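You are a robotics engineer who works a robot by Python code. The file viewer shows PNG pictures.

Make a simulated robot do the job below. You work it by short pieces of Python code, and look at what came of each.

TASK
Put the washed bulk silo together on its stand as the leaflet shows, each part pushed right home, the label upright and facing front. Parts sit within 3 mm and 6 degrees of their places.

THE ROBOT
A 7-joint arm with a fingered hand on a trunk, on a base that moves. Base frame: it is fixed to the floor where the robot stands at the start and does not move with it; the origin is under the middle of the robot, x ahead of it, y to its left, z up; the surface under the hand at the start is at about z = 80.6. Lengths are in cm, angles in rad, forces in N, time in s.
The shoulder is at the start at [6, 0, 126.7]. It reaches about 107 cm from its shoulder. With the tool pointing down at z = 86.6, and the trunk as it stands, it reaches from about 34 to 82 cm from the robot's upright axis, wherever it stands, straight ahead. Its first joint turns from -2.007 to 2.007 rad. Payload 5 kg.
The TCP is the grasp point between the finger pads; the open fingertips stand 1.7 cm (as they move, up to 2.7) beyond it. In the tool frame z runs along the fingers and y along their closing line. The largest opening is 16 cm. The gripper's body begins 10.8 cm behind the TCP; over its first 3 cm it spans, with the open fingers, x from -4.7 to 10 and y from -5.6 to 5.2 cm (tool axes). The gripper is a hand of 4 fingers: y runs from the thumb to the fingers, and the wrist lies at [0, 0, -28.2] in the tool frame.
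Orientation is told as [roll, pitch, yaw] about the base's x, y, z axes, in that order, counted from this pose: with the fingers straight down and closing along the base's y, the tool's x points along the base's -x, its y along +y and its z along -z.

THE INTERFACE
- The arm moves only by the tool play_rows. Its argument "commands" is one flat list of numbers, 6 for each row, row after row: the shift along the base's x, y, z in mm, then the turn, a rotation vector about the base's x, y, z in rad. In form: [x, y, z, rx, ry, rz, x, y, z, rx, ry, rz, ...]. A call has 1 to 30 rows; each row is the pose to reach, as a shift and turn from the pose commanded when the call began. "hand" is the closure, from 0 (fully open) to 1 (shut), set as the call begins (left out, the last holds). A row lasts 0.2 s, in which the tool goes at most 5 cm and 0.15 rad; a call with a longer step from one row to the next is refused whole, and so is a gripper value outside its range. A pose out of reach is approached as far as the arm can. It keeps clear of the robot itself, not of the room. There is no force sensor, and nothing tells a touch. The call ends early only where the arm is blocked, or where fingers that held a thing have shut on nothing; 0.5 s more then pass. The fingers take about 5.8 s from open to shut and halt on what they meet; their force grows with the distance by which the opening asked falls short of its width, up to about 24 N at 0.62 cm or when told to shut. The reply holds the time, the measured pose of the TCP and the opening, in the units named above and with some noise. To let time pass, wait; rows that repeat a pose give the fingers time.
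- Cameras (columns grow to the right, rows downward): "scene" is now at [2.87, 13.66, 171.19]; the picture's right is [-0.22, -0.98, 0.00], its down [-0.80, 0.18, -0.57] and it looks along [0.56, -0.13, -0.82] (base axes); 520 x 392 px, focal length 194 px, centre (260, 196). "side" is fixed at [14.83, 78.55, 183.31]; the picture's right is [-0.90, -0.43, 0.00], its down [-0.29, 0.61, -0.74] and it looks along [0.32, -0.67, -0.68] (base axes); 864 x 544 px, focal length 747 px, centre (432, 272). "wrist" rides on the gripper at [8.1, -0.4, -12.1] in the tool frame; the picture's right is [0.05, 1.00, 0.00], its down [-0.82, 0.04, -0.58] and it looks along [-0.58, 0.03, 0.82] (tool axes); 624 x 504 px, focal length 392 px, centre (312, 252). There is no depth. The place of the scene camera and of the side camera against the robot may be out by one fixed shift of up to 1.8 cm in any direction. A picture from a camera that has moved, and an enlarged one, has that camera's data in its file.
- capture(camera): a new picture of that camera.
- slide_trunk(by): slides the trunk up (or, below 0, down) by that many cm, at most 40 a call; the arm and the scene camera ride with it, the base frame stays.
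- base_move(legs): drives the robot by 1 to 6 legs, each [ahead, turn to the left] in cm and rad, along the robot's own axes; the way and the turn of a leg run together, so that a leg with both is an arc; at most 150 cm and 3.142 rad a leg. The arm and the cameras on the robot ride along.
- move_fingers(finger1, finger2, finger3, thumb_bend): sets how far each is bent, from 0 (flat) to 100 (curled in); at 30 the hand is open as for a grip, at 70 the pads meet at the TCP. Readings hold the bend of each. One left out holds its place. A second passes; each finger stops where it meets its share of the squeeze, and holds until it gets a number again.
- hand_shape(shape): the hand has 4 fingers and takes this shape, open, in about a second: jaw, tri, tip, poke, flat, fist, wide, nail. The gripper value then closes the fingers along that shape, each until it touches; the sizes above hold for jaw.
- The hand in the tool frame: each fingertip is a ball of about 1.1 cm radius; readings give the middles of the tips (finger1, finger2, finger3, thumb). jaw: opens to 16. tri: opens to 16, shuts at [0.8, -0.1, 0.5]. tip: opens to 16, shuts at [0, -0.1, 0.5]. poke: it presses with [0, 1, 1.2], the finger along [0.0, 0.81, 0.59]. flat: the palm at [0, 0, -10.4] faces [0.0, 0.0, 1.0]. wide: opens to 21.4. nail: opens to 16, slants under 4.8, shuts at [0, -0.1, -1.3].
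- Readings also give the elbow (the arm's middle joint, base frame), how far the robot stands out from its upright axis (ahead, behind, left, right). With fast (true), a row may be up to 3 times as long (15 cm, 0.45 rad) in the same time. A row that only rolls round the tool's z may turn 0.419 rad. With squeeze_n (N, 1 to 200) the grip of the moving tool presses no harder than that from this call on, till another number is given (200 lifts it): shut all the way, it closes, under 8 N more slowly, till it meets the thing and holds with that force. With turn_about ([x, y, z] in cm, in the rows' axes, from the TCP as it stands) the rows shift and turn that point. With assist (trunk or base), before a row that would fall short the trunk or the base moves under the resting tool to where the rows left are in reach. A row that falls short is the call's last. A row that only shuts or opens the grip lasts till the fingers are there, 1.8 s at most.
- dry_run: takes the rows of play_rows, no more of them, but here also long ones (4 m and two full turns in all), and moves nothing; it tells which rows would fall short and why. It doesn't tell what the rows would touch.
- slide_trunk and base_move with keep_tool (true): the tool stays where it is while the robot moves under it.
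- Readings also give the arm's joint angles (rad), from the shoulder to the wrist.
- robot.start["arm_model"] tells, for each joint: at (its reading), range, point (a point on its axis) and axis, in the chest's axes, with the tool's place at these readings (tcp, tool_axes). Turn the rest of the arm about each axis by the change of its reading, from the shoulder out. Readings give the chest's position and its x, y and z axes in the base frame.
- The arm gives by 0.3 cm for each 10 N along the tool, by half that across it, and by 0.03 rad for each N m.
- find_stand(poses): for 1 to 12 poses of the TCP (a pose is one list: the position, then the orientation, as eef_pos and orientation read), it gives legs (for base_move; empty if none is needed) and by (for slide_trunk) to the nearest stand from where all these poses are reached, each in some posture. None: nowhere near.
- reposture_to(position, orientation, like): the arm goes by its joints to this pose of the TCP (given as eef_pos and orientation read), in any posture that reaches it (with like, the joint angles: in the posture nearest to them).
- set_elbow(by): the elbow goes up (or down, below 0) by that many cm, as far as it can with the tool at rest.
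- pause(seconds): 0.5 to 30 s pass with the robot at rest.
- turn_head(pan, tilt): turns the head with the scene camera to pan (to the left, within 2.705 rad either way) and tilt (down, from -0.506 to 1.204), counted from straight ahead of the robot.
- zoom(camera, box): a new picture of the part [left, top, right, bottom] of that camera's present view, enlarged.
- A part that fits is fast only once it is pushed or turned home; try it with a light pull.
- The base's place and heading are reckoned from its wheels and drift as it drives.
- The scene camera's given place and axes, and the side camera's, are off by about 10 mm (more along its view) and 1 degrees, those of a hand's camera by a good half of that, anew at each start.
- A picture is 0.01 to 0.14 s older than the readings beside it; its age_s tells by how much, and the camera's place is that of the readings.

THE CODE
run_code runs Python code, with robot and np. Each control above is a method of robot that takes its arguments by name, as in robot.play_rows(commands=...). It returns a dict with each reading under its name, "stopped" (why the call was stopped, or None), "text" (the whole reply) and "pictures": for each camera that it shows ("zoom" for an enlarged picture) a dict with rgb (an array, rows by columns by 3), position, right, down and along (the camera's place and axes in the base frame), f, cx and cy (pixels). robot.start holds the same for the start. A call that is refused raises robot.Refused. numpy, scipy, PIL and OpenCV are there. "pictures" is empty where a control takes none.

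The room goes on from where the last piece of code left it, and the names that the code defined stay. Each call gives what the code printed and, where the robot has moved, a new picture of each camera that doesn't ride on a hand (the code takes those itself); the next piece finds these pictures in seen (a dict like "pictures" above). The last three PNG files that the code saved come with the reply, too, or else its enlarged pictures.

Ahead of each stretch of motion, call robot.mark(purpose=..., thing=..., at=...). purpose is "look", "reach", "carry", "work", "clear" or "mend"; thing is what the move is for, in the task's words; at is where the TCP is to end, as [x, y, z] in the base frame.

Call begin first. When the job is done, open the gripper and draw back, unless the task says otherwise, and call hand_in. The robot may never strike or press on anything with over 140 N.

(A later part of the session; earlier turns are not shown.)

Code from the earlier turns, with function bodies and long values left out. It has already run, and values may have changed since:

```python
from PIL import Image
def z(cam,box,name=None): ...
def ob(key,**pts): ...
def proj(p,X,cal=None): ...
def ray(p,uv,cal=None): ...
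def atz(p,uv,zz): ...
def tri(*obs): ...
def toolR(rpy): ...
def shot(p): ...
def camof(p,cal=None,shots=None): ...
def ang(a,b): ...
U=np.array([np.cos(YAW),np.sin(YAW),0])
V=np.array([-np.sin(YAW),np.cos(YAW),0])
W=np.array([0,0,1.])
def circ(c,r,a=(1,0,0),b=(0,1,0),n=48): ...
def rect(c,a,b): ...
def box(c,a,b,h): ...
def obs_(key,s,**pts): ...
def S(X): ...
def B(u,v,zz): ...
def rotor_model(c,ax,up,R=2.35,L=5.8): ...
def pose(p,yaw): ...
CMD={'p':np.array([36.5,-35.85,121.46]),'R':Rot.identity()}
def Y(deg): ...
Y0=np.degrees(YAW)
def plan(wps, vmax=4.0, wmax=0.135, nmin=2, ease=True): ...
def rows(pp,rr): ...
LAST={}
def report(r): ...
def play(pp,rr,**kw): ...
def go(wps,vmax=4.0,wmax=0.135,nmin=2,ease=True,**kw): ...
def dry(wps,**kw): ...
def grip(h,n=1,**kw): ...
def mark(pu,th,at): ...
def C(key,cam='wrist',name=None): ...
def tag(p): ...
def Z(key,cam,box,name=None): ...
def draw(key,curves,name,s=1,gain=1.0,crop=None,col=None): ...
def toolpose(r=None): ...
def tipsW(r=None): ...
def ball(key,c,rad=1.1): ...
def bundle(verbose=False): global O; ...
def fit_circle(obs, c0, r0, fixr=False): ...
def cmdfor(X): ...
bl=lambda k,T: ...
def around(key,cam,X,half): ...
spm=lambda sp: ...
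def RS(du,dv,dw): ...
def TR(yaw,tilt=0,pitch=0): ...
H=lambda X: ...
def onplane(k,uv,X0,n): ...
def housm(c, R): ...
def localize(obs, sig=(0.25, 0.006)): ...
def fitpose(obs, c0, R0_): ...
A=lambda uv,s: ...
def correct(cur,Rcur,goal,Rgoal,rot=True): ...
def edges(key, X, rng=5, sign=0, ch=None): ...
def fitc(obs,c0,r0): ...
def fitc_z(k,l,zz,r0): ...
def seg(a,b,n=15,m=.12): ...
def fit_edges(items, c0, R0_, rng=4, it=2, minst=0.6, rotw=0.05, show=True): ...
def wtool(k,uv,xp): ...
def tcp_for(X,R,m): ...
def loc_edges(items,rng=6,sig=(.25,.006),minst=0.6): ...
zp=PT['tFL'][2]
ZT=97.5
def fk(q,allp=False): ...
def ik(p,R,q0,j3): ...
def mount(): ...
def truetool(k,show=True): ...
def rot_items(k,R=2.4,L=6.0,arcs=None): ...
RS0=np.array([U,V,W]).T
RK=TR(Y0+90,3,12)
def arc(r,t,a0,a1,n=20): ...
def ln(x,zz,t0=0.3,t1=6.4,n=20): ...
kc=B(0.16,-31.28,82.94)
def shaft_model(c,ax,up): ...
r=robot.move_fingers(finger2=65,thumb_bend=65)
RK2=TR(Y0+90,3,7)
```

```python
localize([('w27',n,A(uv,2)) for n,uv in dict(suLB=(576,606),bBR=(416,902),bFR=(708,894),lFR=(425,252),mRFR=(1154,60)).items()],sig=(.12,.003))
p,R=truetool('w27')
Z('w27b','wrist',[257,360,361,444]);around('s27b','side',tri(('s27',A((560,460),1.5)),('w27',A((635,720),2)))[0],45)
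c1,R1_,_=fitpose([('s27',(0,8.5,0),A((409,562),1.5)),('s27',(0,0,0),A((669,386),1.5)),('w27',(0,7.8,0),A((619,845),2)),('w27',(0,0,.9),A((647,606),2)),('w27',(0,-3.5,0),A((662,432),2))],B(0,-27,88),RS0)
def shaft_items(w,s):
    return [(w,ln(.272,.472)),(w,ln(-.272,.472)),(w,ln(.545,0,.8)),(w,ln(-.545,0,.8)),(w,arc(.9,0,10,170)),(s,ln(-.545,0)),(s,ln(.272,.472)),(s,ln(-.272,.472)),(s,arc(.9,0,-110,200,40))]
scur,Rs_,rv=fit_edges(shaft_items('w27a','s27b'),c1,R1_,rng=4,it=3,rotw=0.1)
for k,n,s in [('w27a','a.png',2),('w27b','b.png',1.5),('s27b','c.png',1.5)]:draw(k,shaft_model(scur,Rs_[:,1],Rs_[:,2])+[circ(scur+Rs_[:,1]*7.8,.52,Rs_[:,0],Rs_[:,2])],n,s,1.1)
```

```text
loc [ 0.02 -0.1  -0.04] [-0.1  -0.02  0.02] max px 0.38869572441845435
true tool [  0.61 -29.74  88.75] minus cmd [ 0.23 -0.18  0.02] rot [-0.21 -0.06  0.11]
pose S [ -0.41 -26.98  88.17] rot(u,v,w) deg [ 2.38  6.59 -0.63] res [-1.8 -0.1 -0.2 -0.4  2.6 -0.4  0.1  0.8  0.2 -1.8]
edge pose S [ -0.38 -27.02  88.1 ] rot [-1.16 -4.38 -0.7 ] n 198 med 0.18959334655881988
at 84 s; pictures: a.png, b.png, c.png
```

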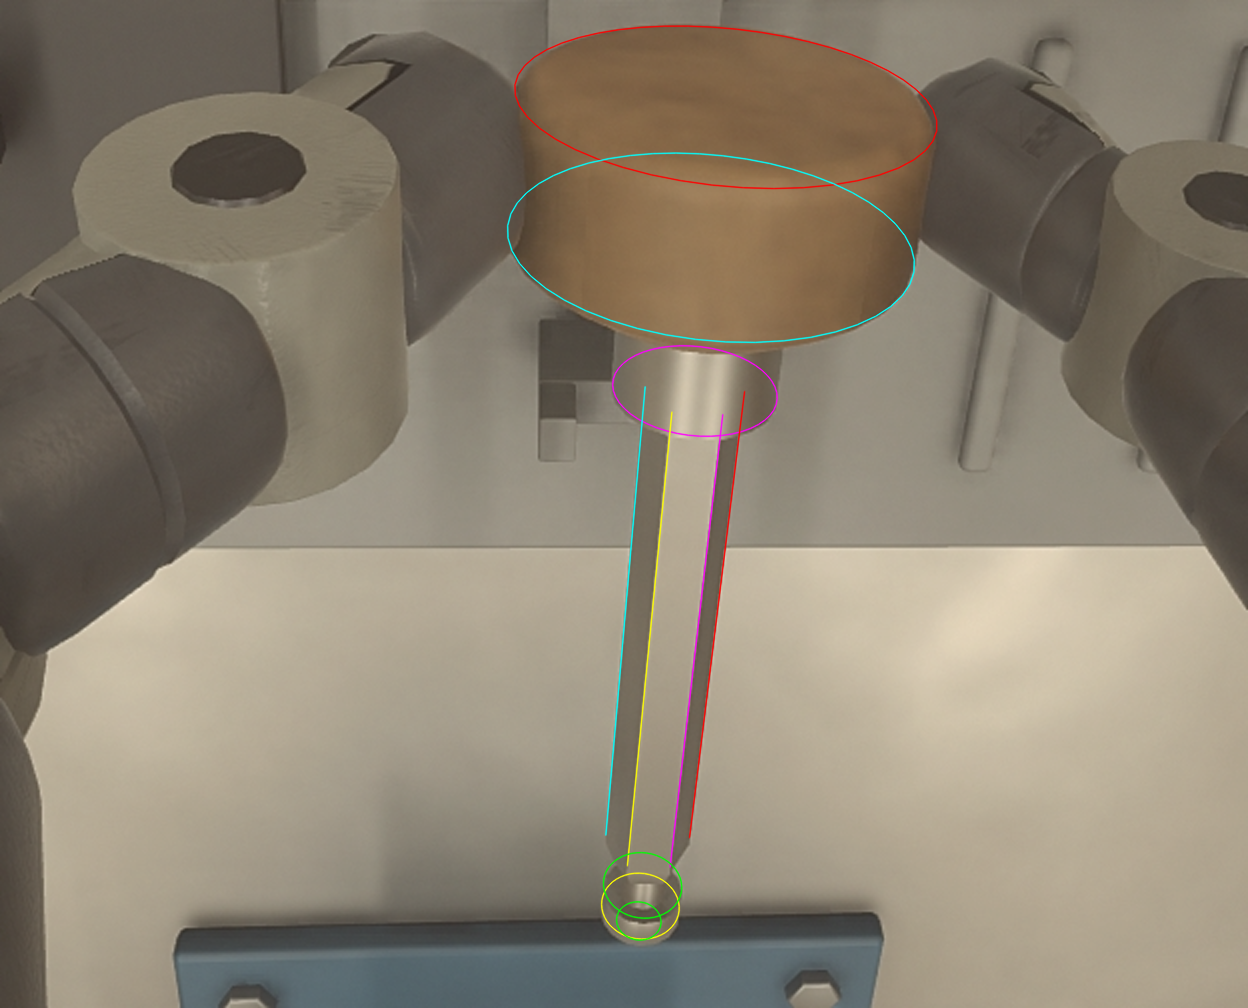

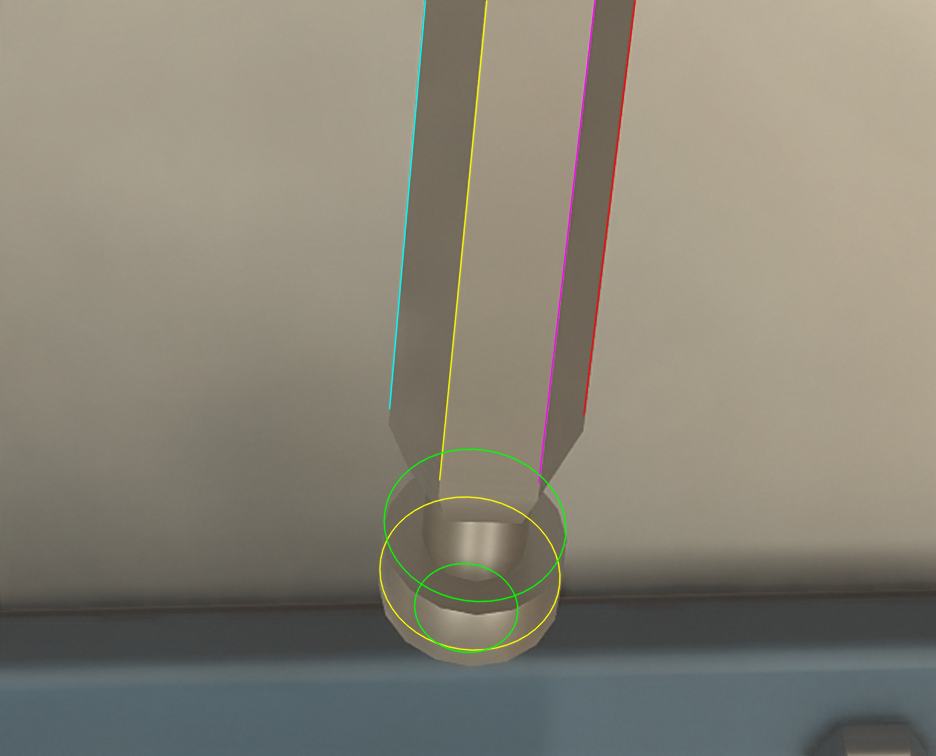

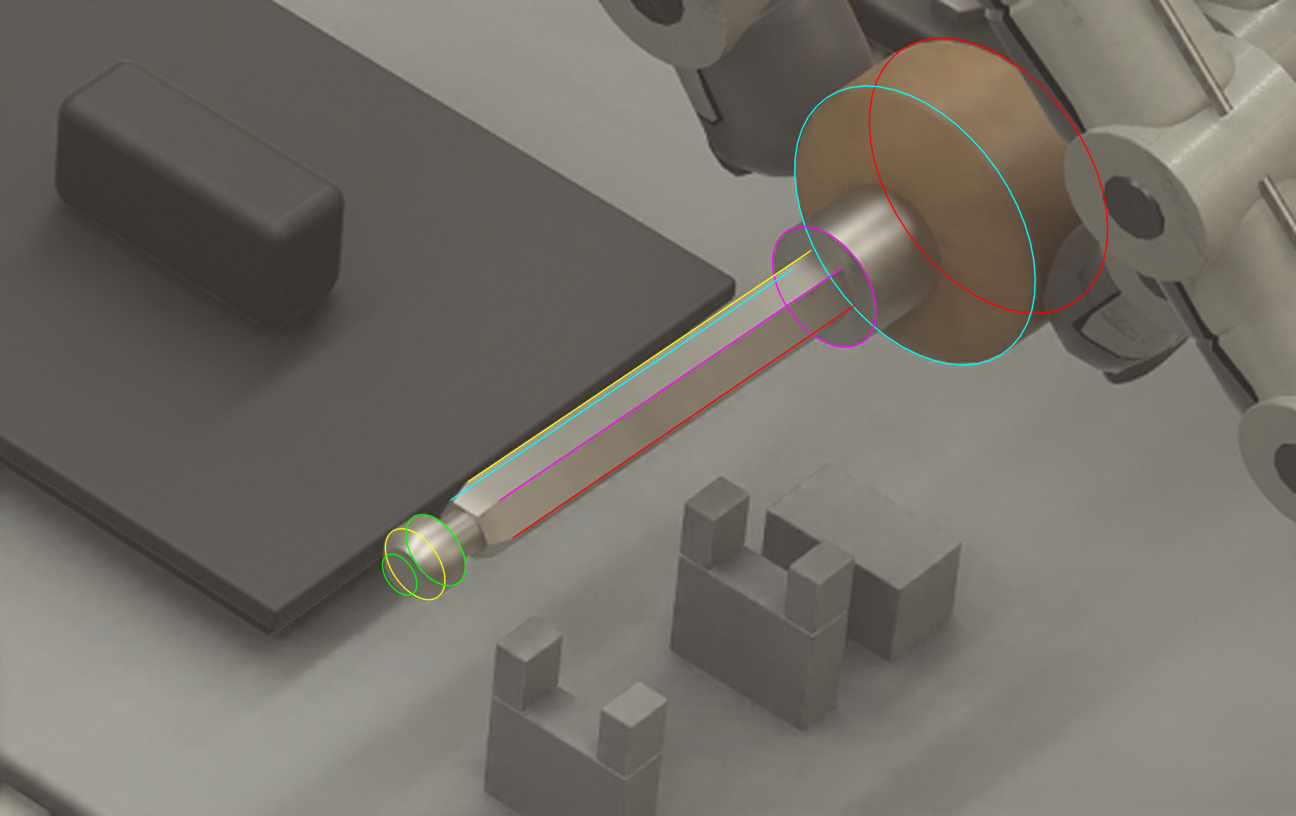

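```python
ZH=ZT-3.8
Rsg=RS(0,2.5,0).as_matrix()@RS0
pg,Rg=correct(scur,Rs_,B(0.03,-12.75,ZH),Rsg)
go([(pg-V*5-W*0.8,Rg),(pg,Rg)],vmax=2.5)
C('w28');around('s28','side',B(0,-8,ZH),60);Z('w28a','wrist',[150,190,460,450]);Z('w28b','wrist',[230,360,400,497]);around('c28','scene',B(0,-6,ZH),43)
hole=[circ(B(0,-3.57,ZH),.62,U,W)]
sm=shaft_model(B(0.03,-12.75,ZH),V,Rsg[:,2])
draw('w28',[],'a.png',2,1.3);draw('w28b',sm+hole,'b.png',2,1.5);draw('s28',sm,'c.png',1.5,1.1)
```

```text
stop None | S [  0.9  -15.31  94.41] err(S) [ 0.04 -0.06  0.03] rot err deg [-0.11 -0.12 -0.1 ] open 13.38 t 86.5
   tips [[3.1, 12.36, -1.48], [0.02, 3.75, 0.9], [-2.93, 11.78, -0.85], [0.01, -1.96, 0.39]] bend [2.0, 56.0, 6.0, 66.0] q [0.853, 0.831, 0.738, 1.965, -1.234, 0.988, -2.585] chest [-0.02, 0.04, 126.58]
at 86 s; pictures: scene, side, a.png, b.png, c.png
```

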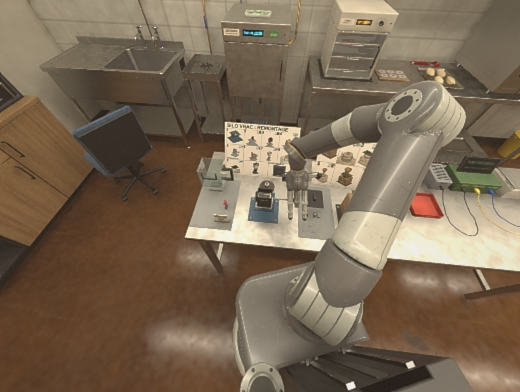

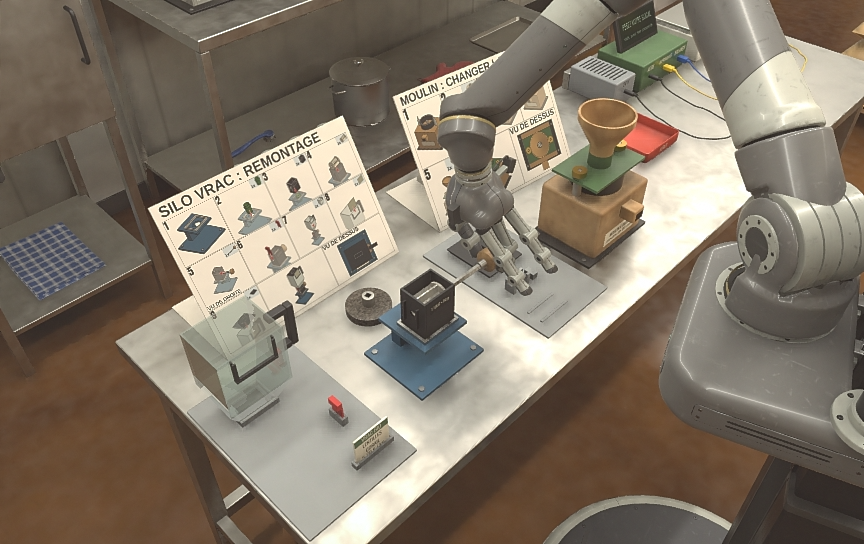

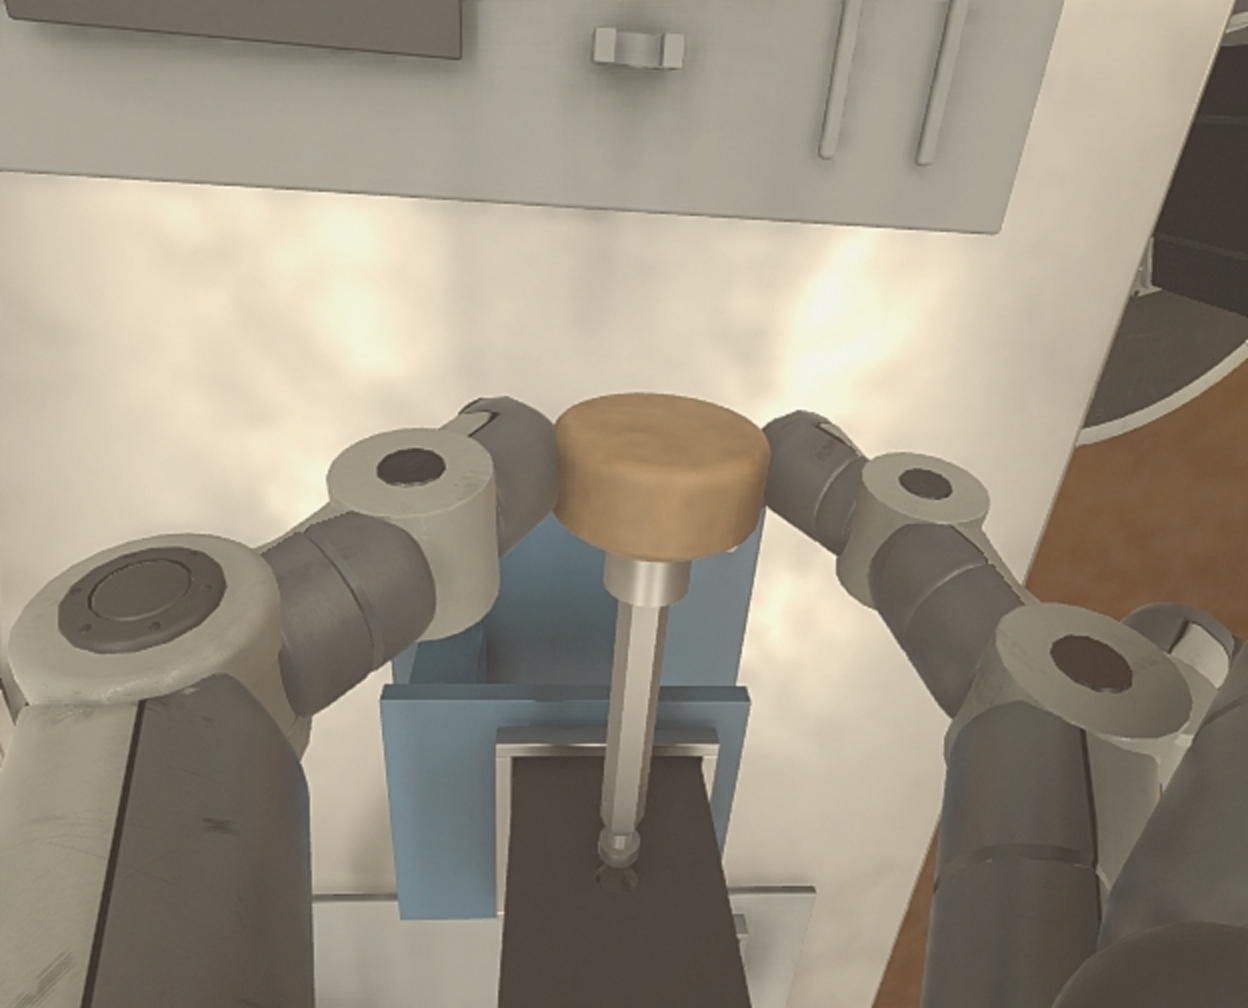

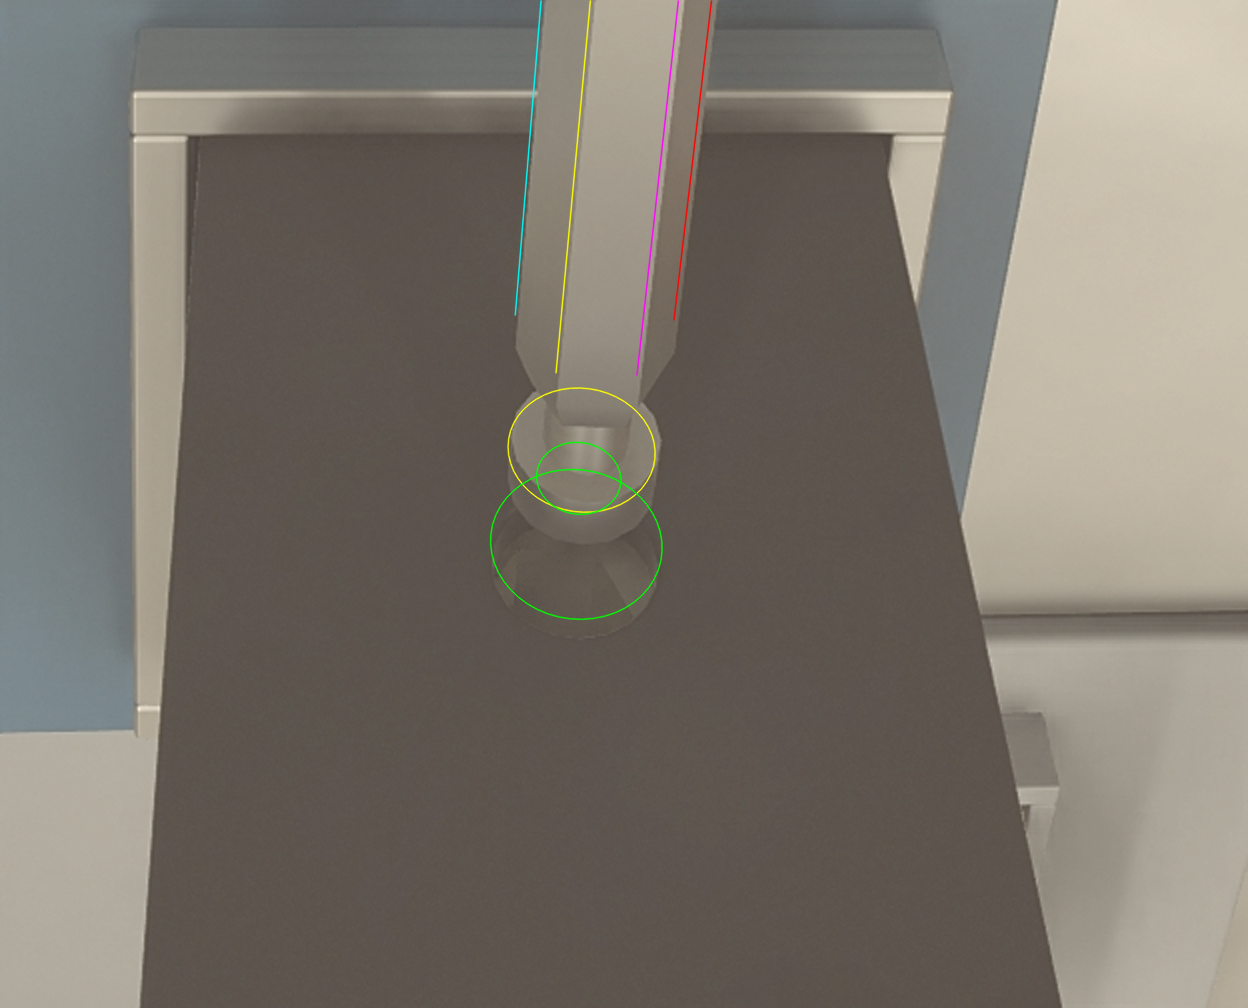

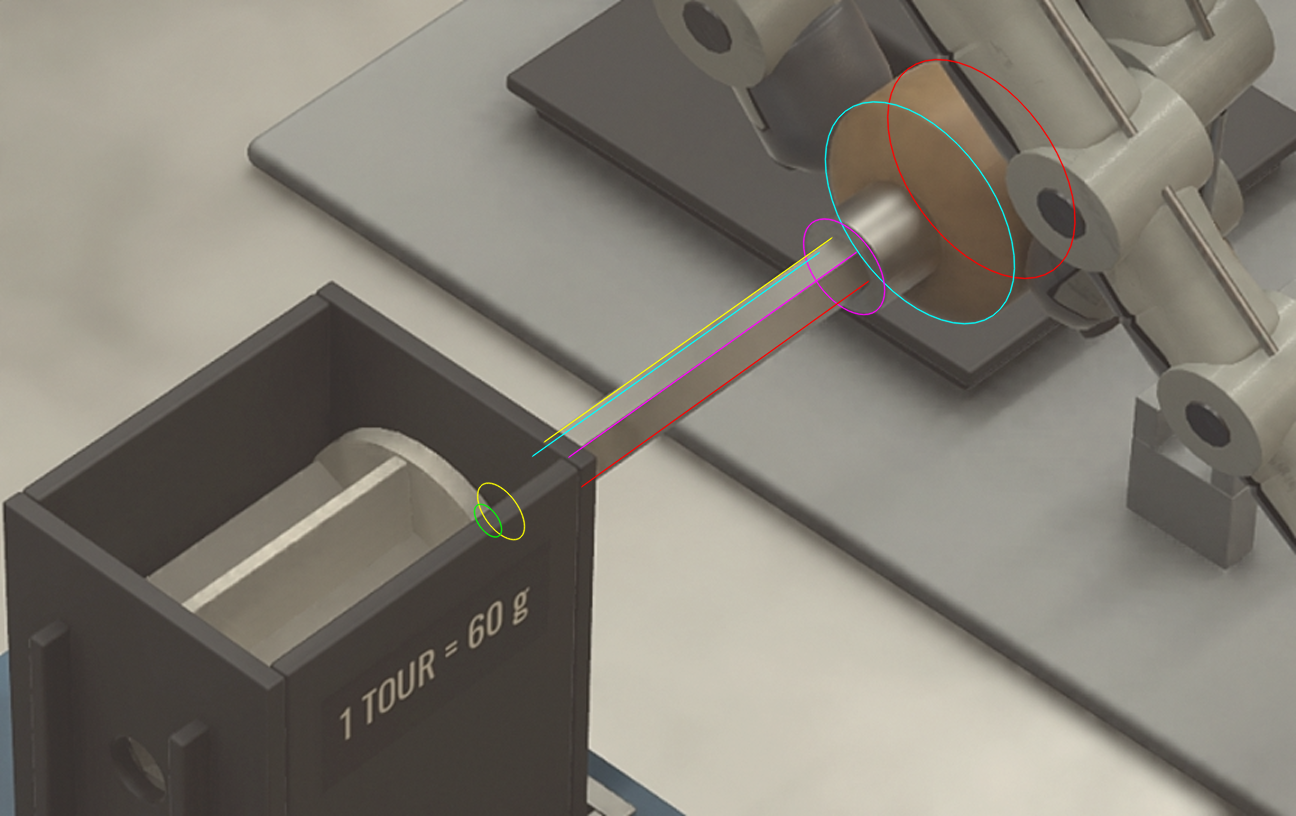

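```python
localize([('w28',n,A(uv,2)) for n,uv in dict(suLB=(604,45),suLF=(673,50),lFL=(461,60),mRFL=(999,235),tBR=(381,701),tFR=(750,702),mLFR=(816,891)).items()]+[('w28b',B(3.5,-4.15,zp+.72),A((130,93),2)),('w28b',B(-3.5,-4.15,zp+.72),A((954,93),2))],sig=(.12,.003))
p,R=truetool('w28')
def shaft_items(w,s,t1=6.4):
    return [(w,ln(.272,.472)),(w,ln(-.272,.472)),(w,ln(.545,0,.8)),(w,ln(-.545,0,.8)),(w,arc(.9,0,10,170)),(s,ln(-.545,0,.3,t1)),(s,ln(.272,.472,.3,t1)),(s,ln(-.272,.472,.3,t1)),(s,arc(.9,0,-110,200,40))]
scur,Rs_,rv=fit_edges(shaft_items('w28a','s28',5.8),B(0.0,-12.75,ZH),Rsg,rng=3,it=3,rotw=0.1)
print('tip',S(scur+Rs_[:,1]*8.5))
print('hole',S(np.array([onplane('w28b',A(uv,2),B(0,-3.57,0),V) for uv in[(490,560),(662,568),(578,639),(520,503)]])))
print('far hole',S(np.array([onplane('s28',A(uv,1.5),B(0,3.57,0),V) for uv in[(110,748),(166,785),(124,734),(152,803)]])))
print('vane',S(np.array([atz('s28',A(uv,1.5),96.1) for uv in[(190,607),(398,461)]])))
rcur,Rr,_=fit_edges(rot_items('s28',arcs=[(-3,50,125),(-2.6,50,125)])+rot_items('w21a',arcs=[(3,70,110),(2.6,75,110),(-2.6,85,100)]),B(0.08,0.05,93.7),RS0,rng=3,rotw=1)
sm=shaft_model(scur,Rs_[:,1],Rs_[:,2])
draw('w28b',sm+hole,'b.png',3,2,crop=[180,120,400,360]);draw('c28',sm[4:],'c.png',2,1.2)
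```

```text
loc [ 0.02 -0.33  0.06] [-0.31  0.03  0.13] max px 2.2446332045150257
true tool [  1.01 -15.5   94.28] minus cmd [ 0.16 -0.25 -0.1 ] rot [ 0.13 -0.04 -0.22]
edge pose S [ -0.   -12.81  93.69] rot [ 0.71  0.04 -0.17] n 203 med 0.26362054790593414
tip [ 0.02 -4.31 93.79]
hole [[ 0.61 -3.57 93.59]
 [-0.64 -3.57 93.68]
 [ 0.01 -3.57 94.23]
 [ 0.37 -3.57 93.12]]
far hole [[ 0.65  3.57 93.75]
 [-0.59  3.57 93.82]
 [ 0.32  3.57 94.29]
 [-0.27  3.57 93.19]]
vane [[ 0.26  2.17 96.1 ]
 [ 0.26 -2.41 96.1 ]]
edge pose S [ 0.1   0.08 93.74] rot [ 1.05 -0.01  0.2 ] n 125 med 0.17052777185055604
at 86 s; pictures: b.png, c.png
```

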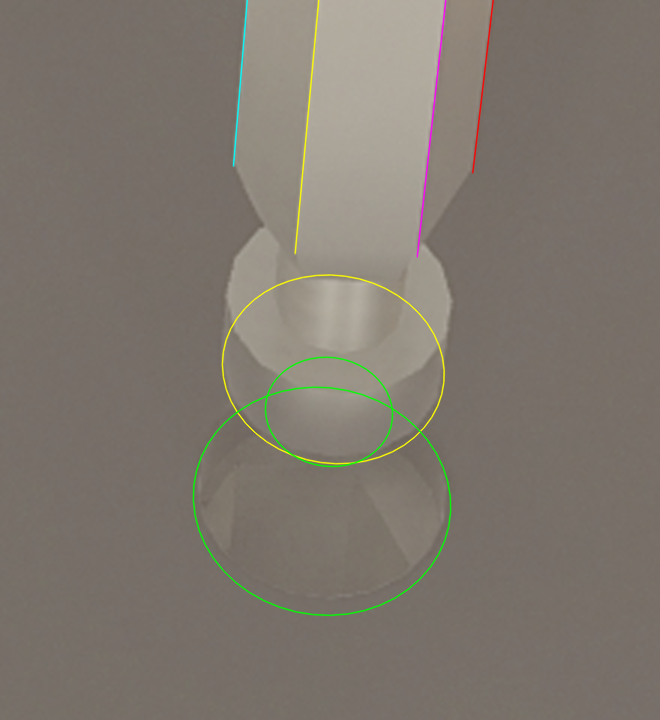

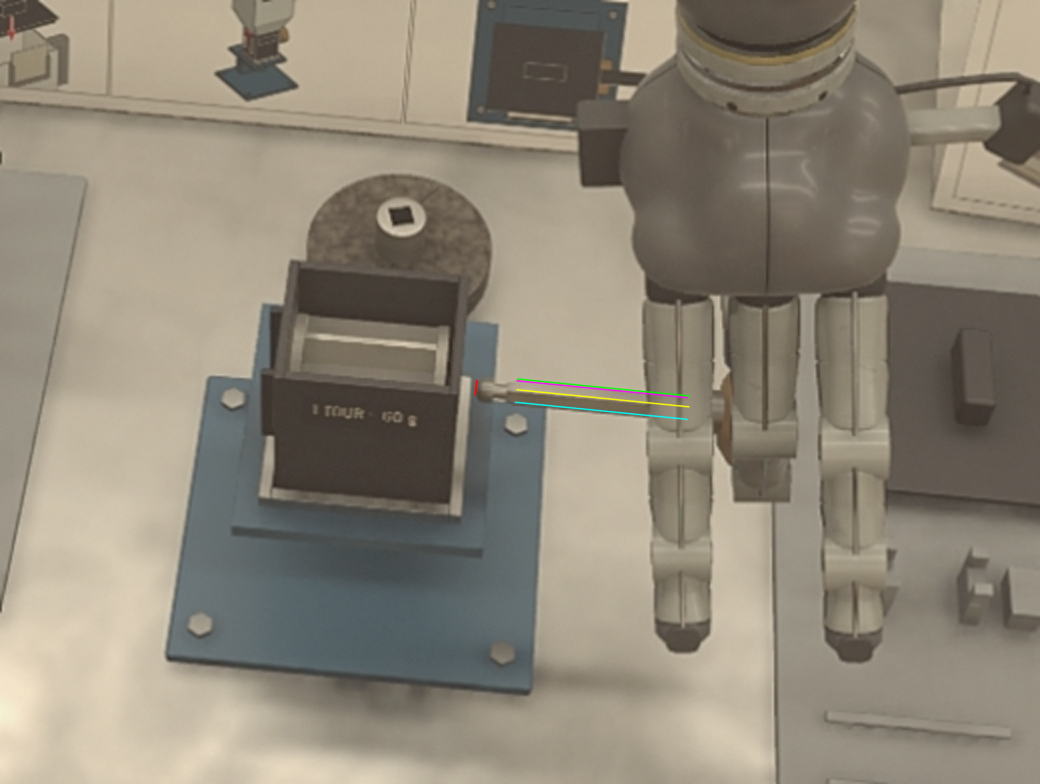

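```python
ZH=93.75
pg,Rg=correct(scur,Rs_,B(0.04,-12.6,ZH-0.02),RS(0.15,0,0).as_matrix()@Rsg)
mark('work','shaft',pg+V*9.1)
go([(pg+V*0.2,Rg),(pg+V*2.4,Rg)],vmax=0.5)
def look_shaft(n,vexp):
    C('w'+n);around('s'+n,'side',B(0,-4,ZH),65);Z('w'+n+'a','wrist',[130,190,480,472])
    sm=shaft_model(B(0.02,vexp,ZH),V,Rsg[:,2])
    draw('w'+n+'a',[],'a.png',2,1.5);draw('s'+n,sm,'c.png',1.5,1.2)
look_shaft('29',-10.2)
```

```text
stop None | S [  0.98 -12.6   94.47] err(S) [0.08 0.04 0.02] rot err deg [-0.23 -0.27  0.28] open 13.38 t 88.2
   tips [[3.1, 12.36, -1.48], [0.02, 3.75, 0.9], [-3.01, 11.78, -0.91], [0.01, -1.96, 0.39]] bend [2.0, 56.0, 7.0, 66.0] q [0.803, 0.845, 0.752, 1.955, -1.253, 1.016, -2.538] chest [0.14, -0.05, 126.67]
at 88 s; pictures: scene, side, a.png, c.png
```

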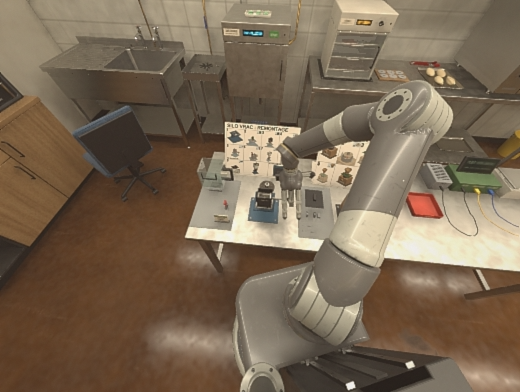

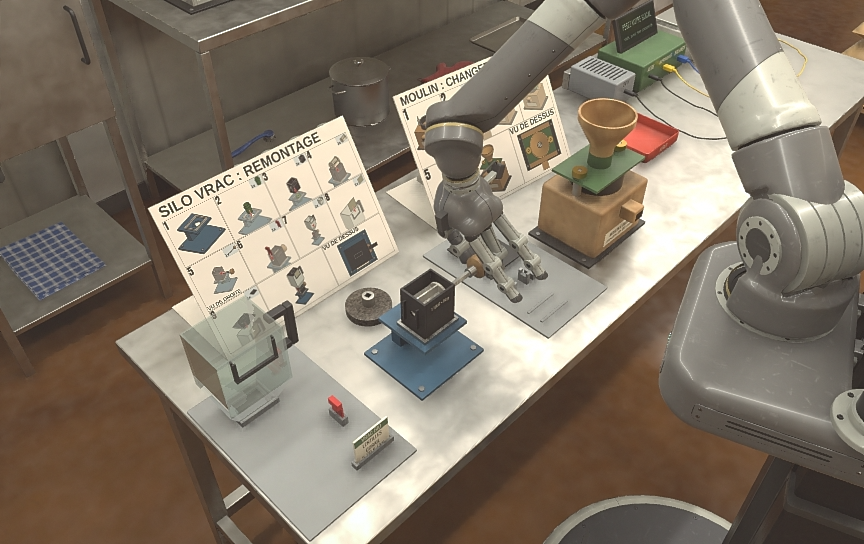

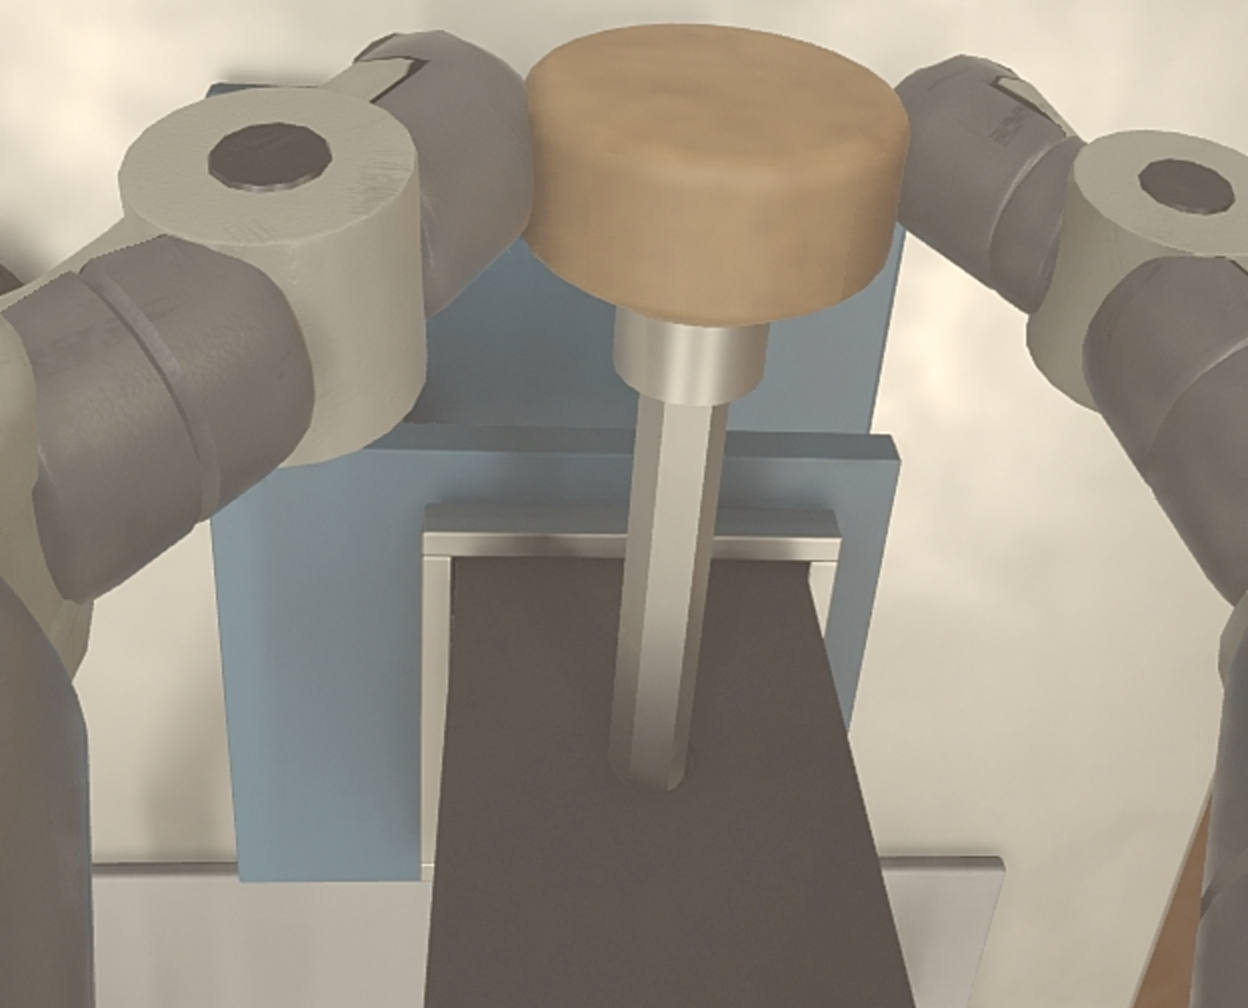

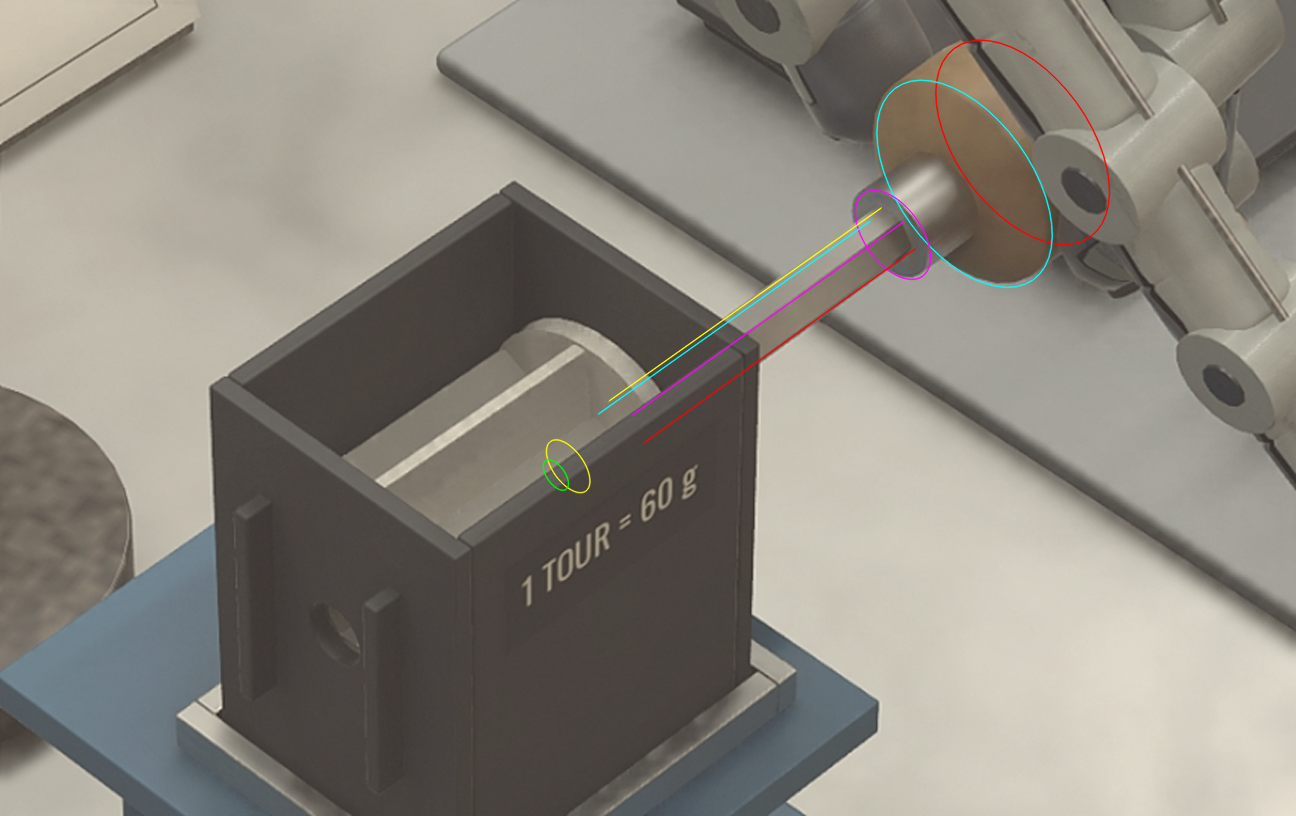

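```python
p=CMD['p']-U*0.05-W*0.02
go([(p+V*0.7,None),(p+V*5.6,None)],vmax=0.7)
look_shaft('30',-4.6)
```

```text
stop None | S [ 0.88 -7.01 94.37] err(S) [ 0.02  0.03 -0.06] rot err deg [-0.12 -0.27  0.16] open 13.38 t 90.9
   tips [[3.1, 12.36, -1.48], [0.02, 3.75, 0.9], [-2.95, 11.7, -0.81], [0.01, -1.96, 0.39]] bend [2.0, 56.0, 7.0, 66.0] q [0.691, 0.864, 0.761, 1.922, -1.243, 1.045, -2.463] chest [0.16, -0.05, 126.67]
at 91 s; pictures: scene, side, a.png, c.png
```

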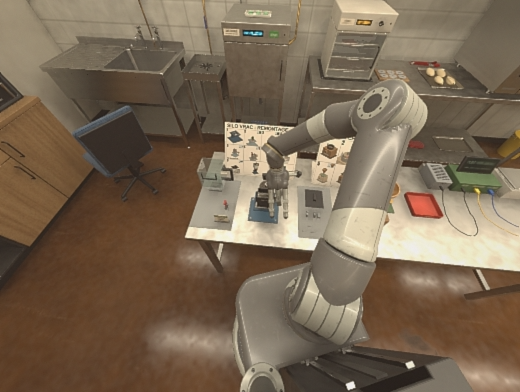

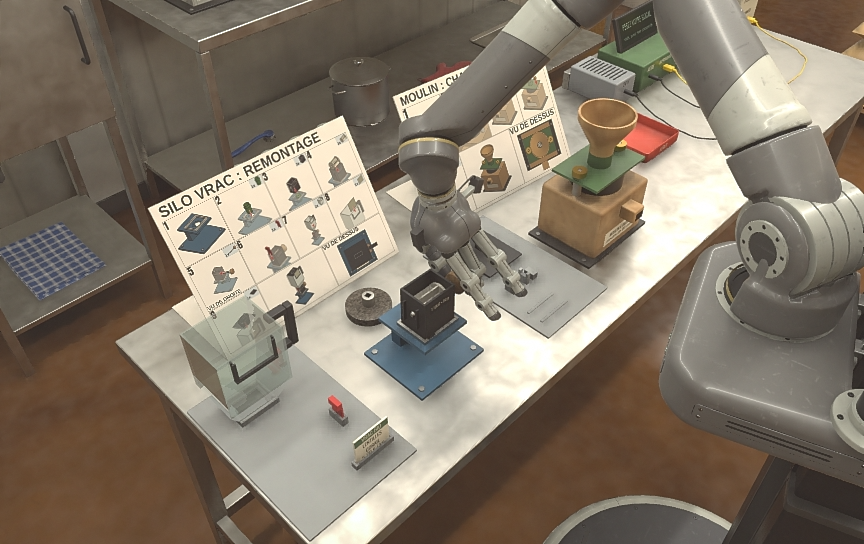

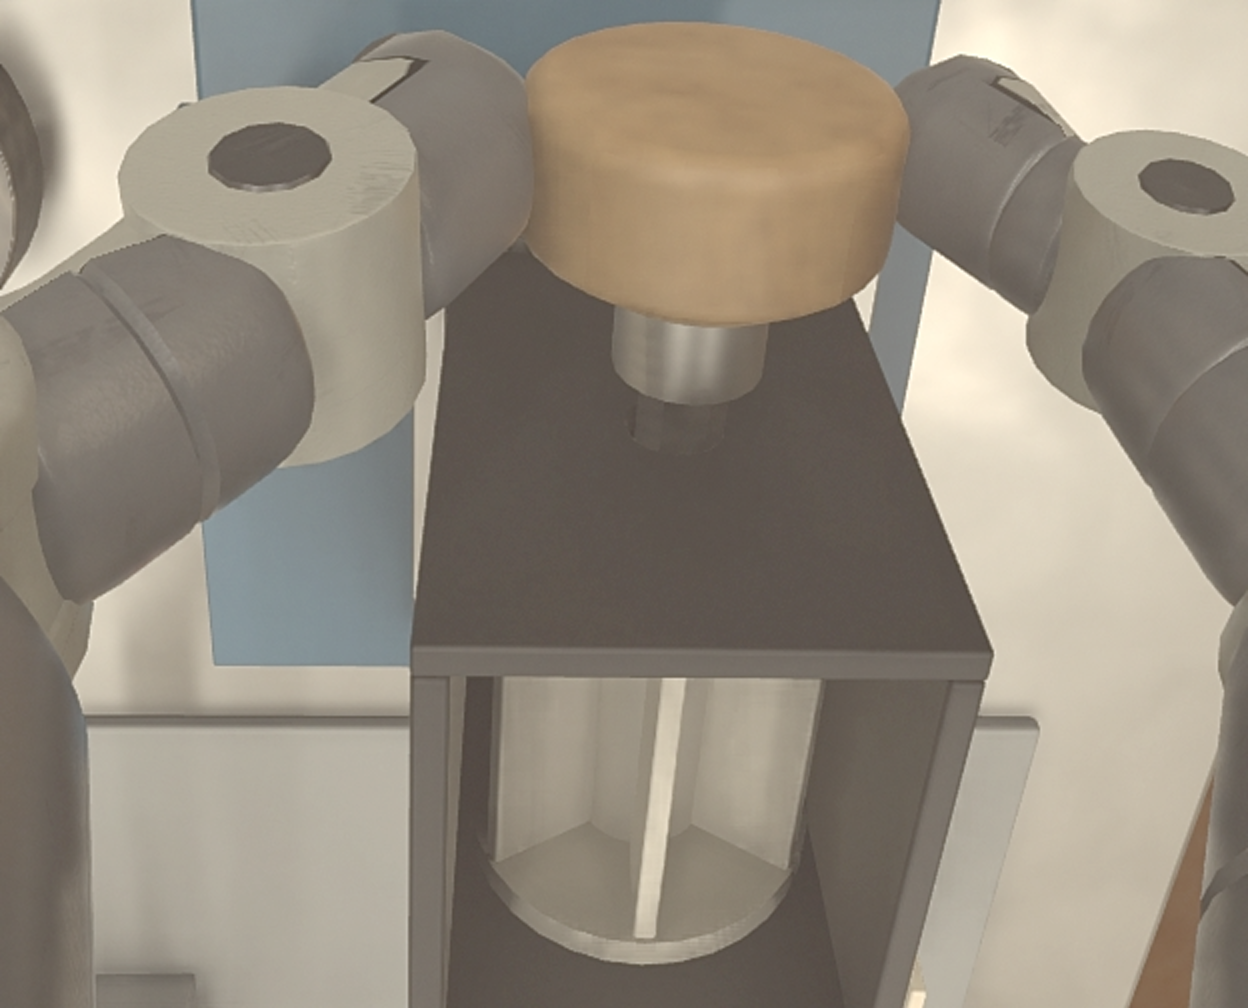

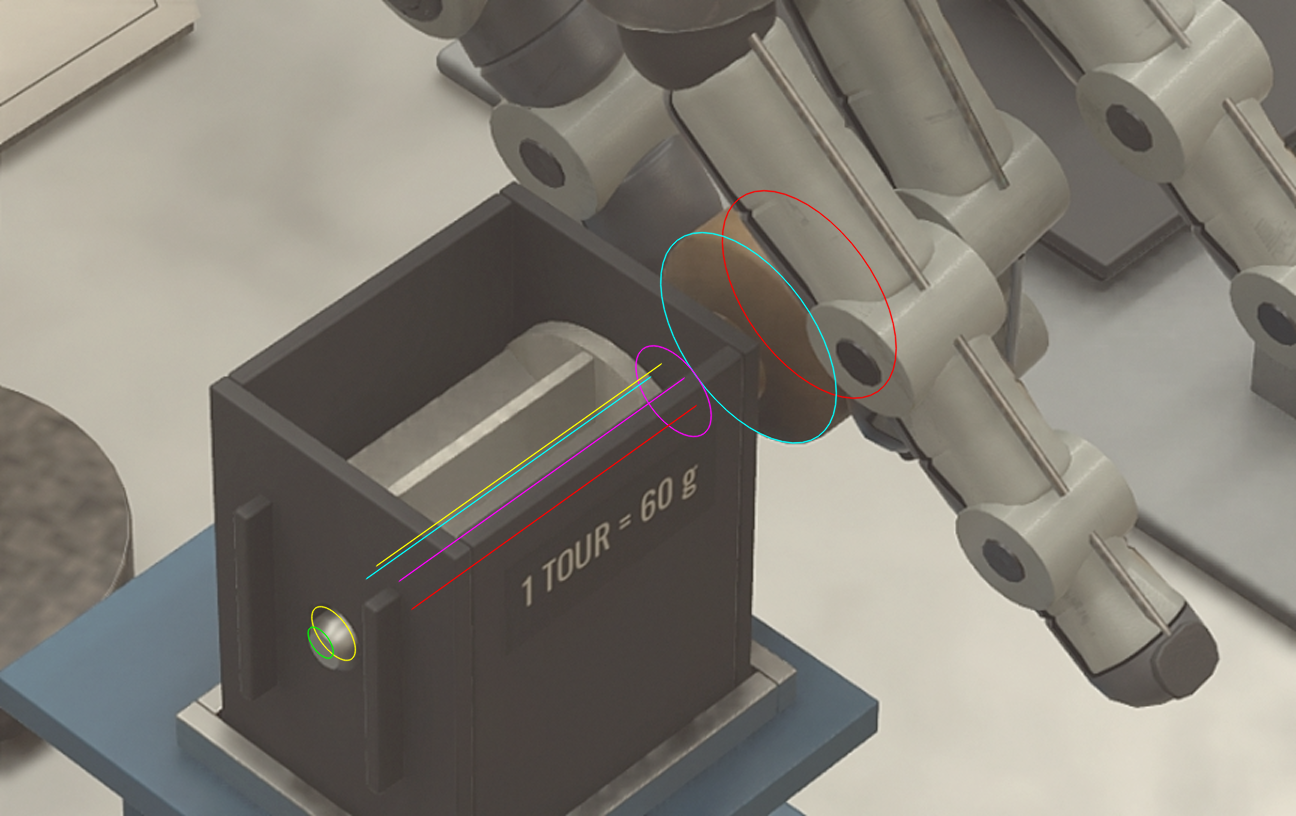

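```python
p=CMD['p'].copy()
go([(p+V*1.3,None)],vmax=0.35)
def tipview(n):
    around('st'+n,'side',B(0,3.8,ZH+1),36);Z('wt'+n,'wrist',[130,170,480,452])
    return np.hstack([draw('st'+n,shaft_model(B(0,-3.6,ZH),V,W)[3:5],None,1,1.4,crop=[150,20,700,524]),draw('wt'+n,[],None,1,1.6)])
a=tipview('1');Image.fromarray(a).save('a.png')
```

```text
stop None | S [ 0.96 -6.   94.37] err(S) [ 0.11 -0.26 -0.06] rot err deg [-0.18 -0.1   0.02] open 13.38 t 92.5
   tips [[3.1, 12.36, -1.48], [0.02, 3.75, 0.9], [-2.95, 11.7, -0.81], [0.01, -1.96, 0.39]] bend [2.0, 56.0, 7.0, 66.0] q [0.667, 0.869, 0.759, 1.911, -1.241, 1.054, -2.449] chest [0.06, -0.05, 126.78]
at 93 s; pictures: scene, side, a.png
```

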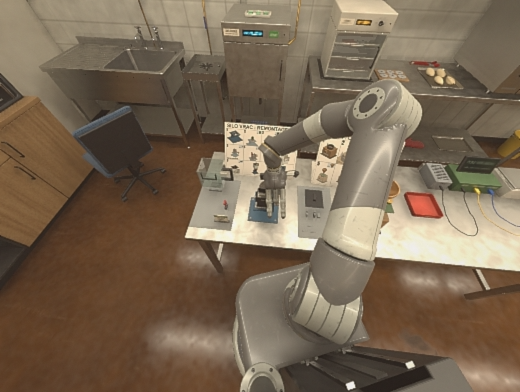

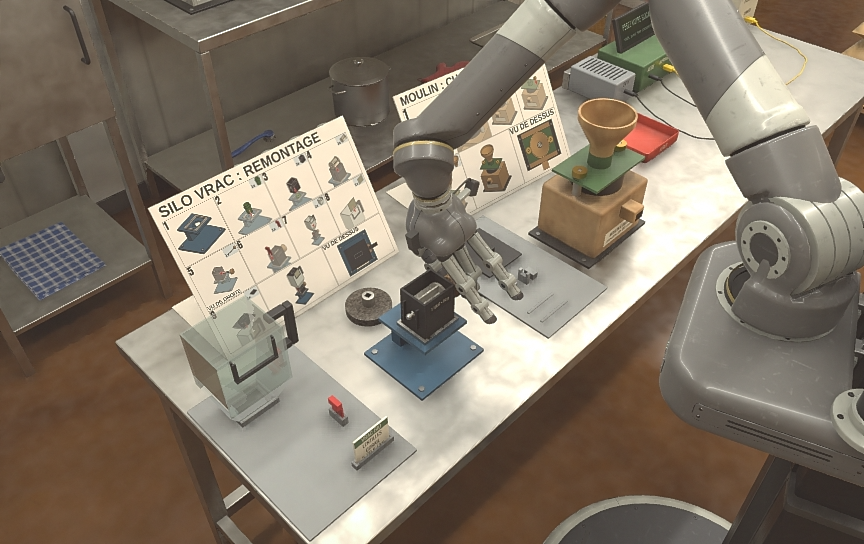

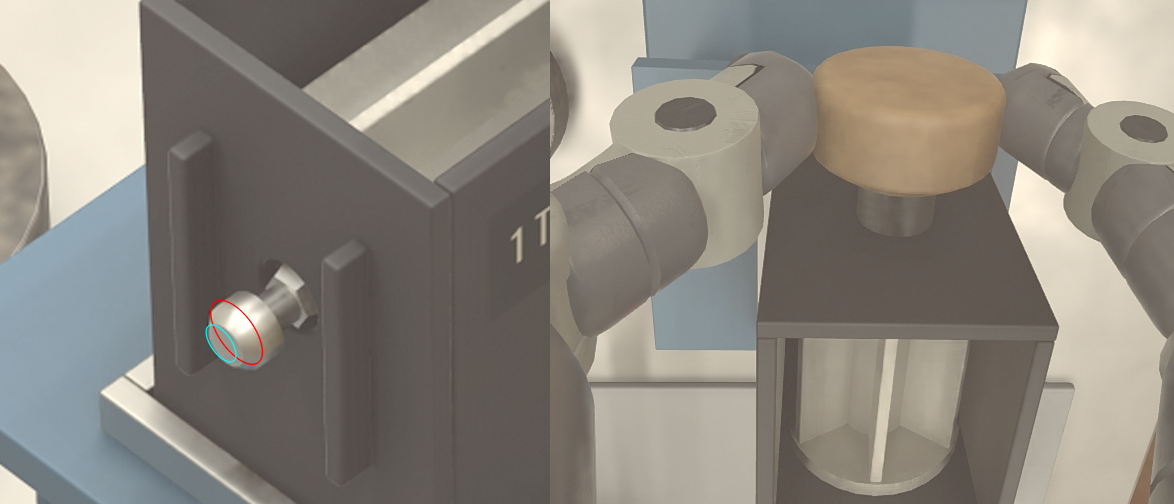

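```python
pH=CMD['p'].copy()
go([(pH-V*0.55,None)],vmax=0.3)
a=tipview('2');Image.fromarray(a).save('a.png')
```

```text
stop None | S [ 0.91 -6.27 94.43] err(S) [ 0.05  0.02 -0.  ] rot err deg [-0.12 -0.16  0.09] open 13.37 t 93.2
   tips [[3.1, 12.36, -1.48], [0.02, 3.75, 0.9], [-2.95, 11.7, -0.81], [0.01, -1.96, 0.39]] bend [2.0, 56.0, 7.0, 66.0] q [0.674, 0.866, 0.759, 1.915, -1.239, 1.051, -2.456] chest [-0.06, -0.04, 126.65]
at 93 s; pictures: scene, side, a.png
```

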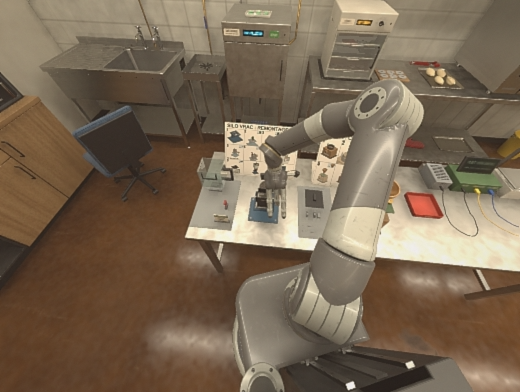

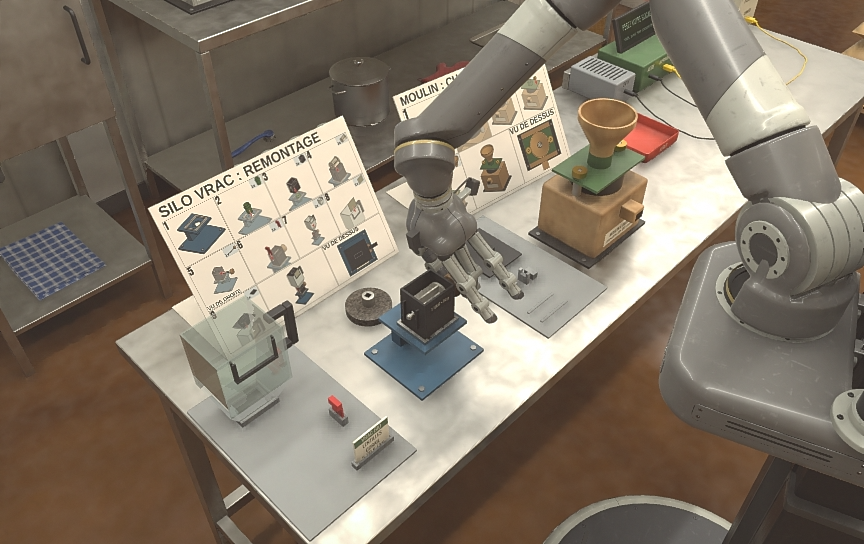

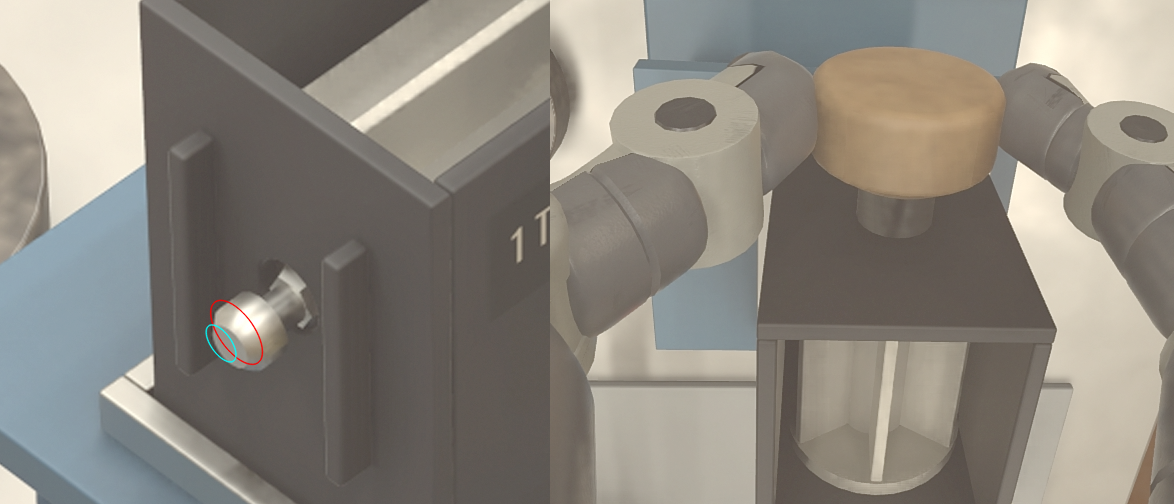

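```python
go([(pH+V*0.4,None)],vmax=0.3)
a=tipview('3');Image.fromarray(a).save('a.png')
```

```text
stop None | S [ 0.87 -5.94 94.26] err(S) [ 0.01 -0.6  -0.17] rot err deg [-0.41 -0.05  0.07] open 13.38 t 94.6
   tips [[3.1, 12.36, -1.48], [0.02, 3.75, 0.9], [-2.95, 11.7, -0.81], [0.01, -1.96, 0.39]] bend [2.0, 56.0, 7.0, 66.0] q [0.672, 0.878, 0.773, 1.909, -1.26, 1.07, -2.442] chest [0.03, 0.02, 126.74]
at 95 s; pictures: scene, side, a.png
```

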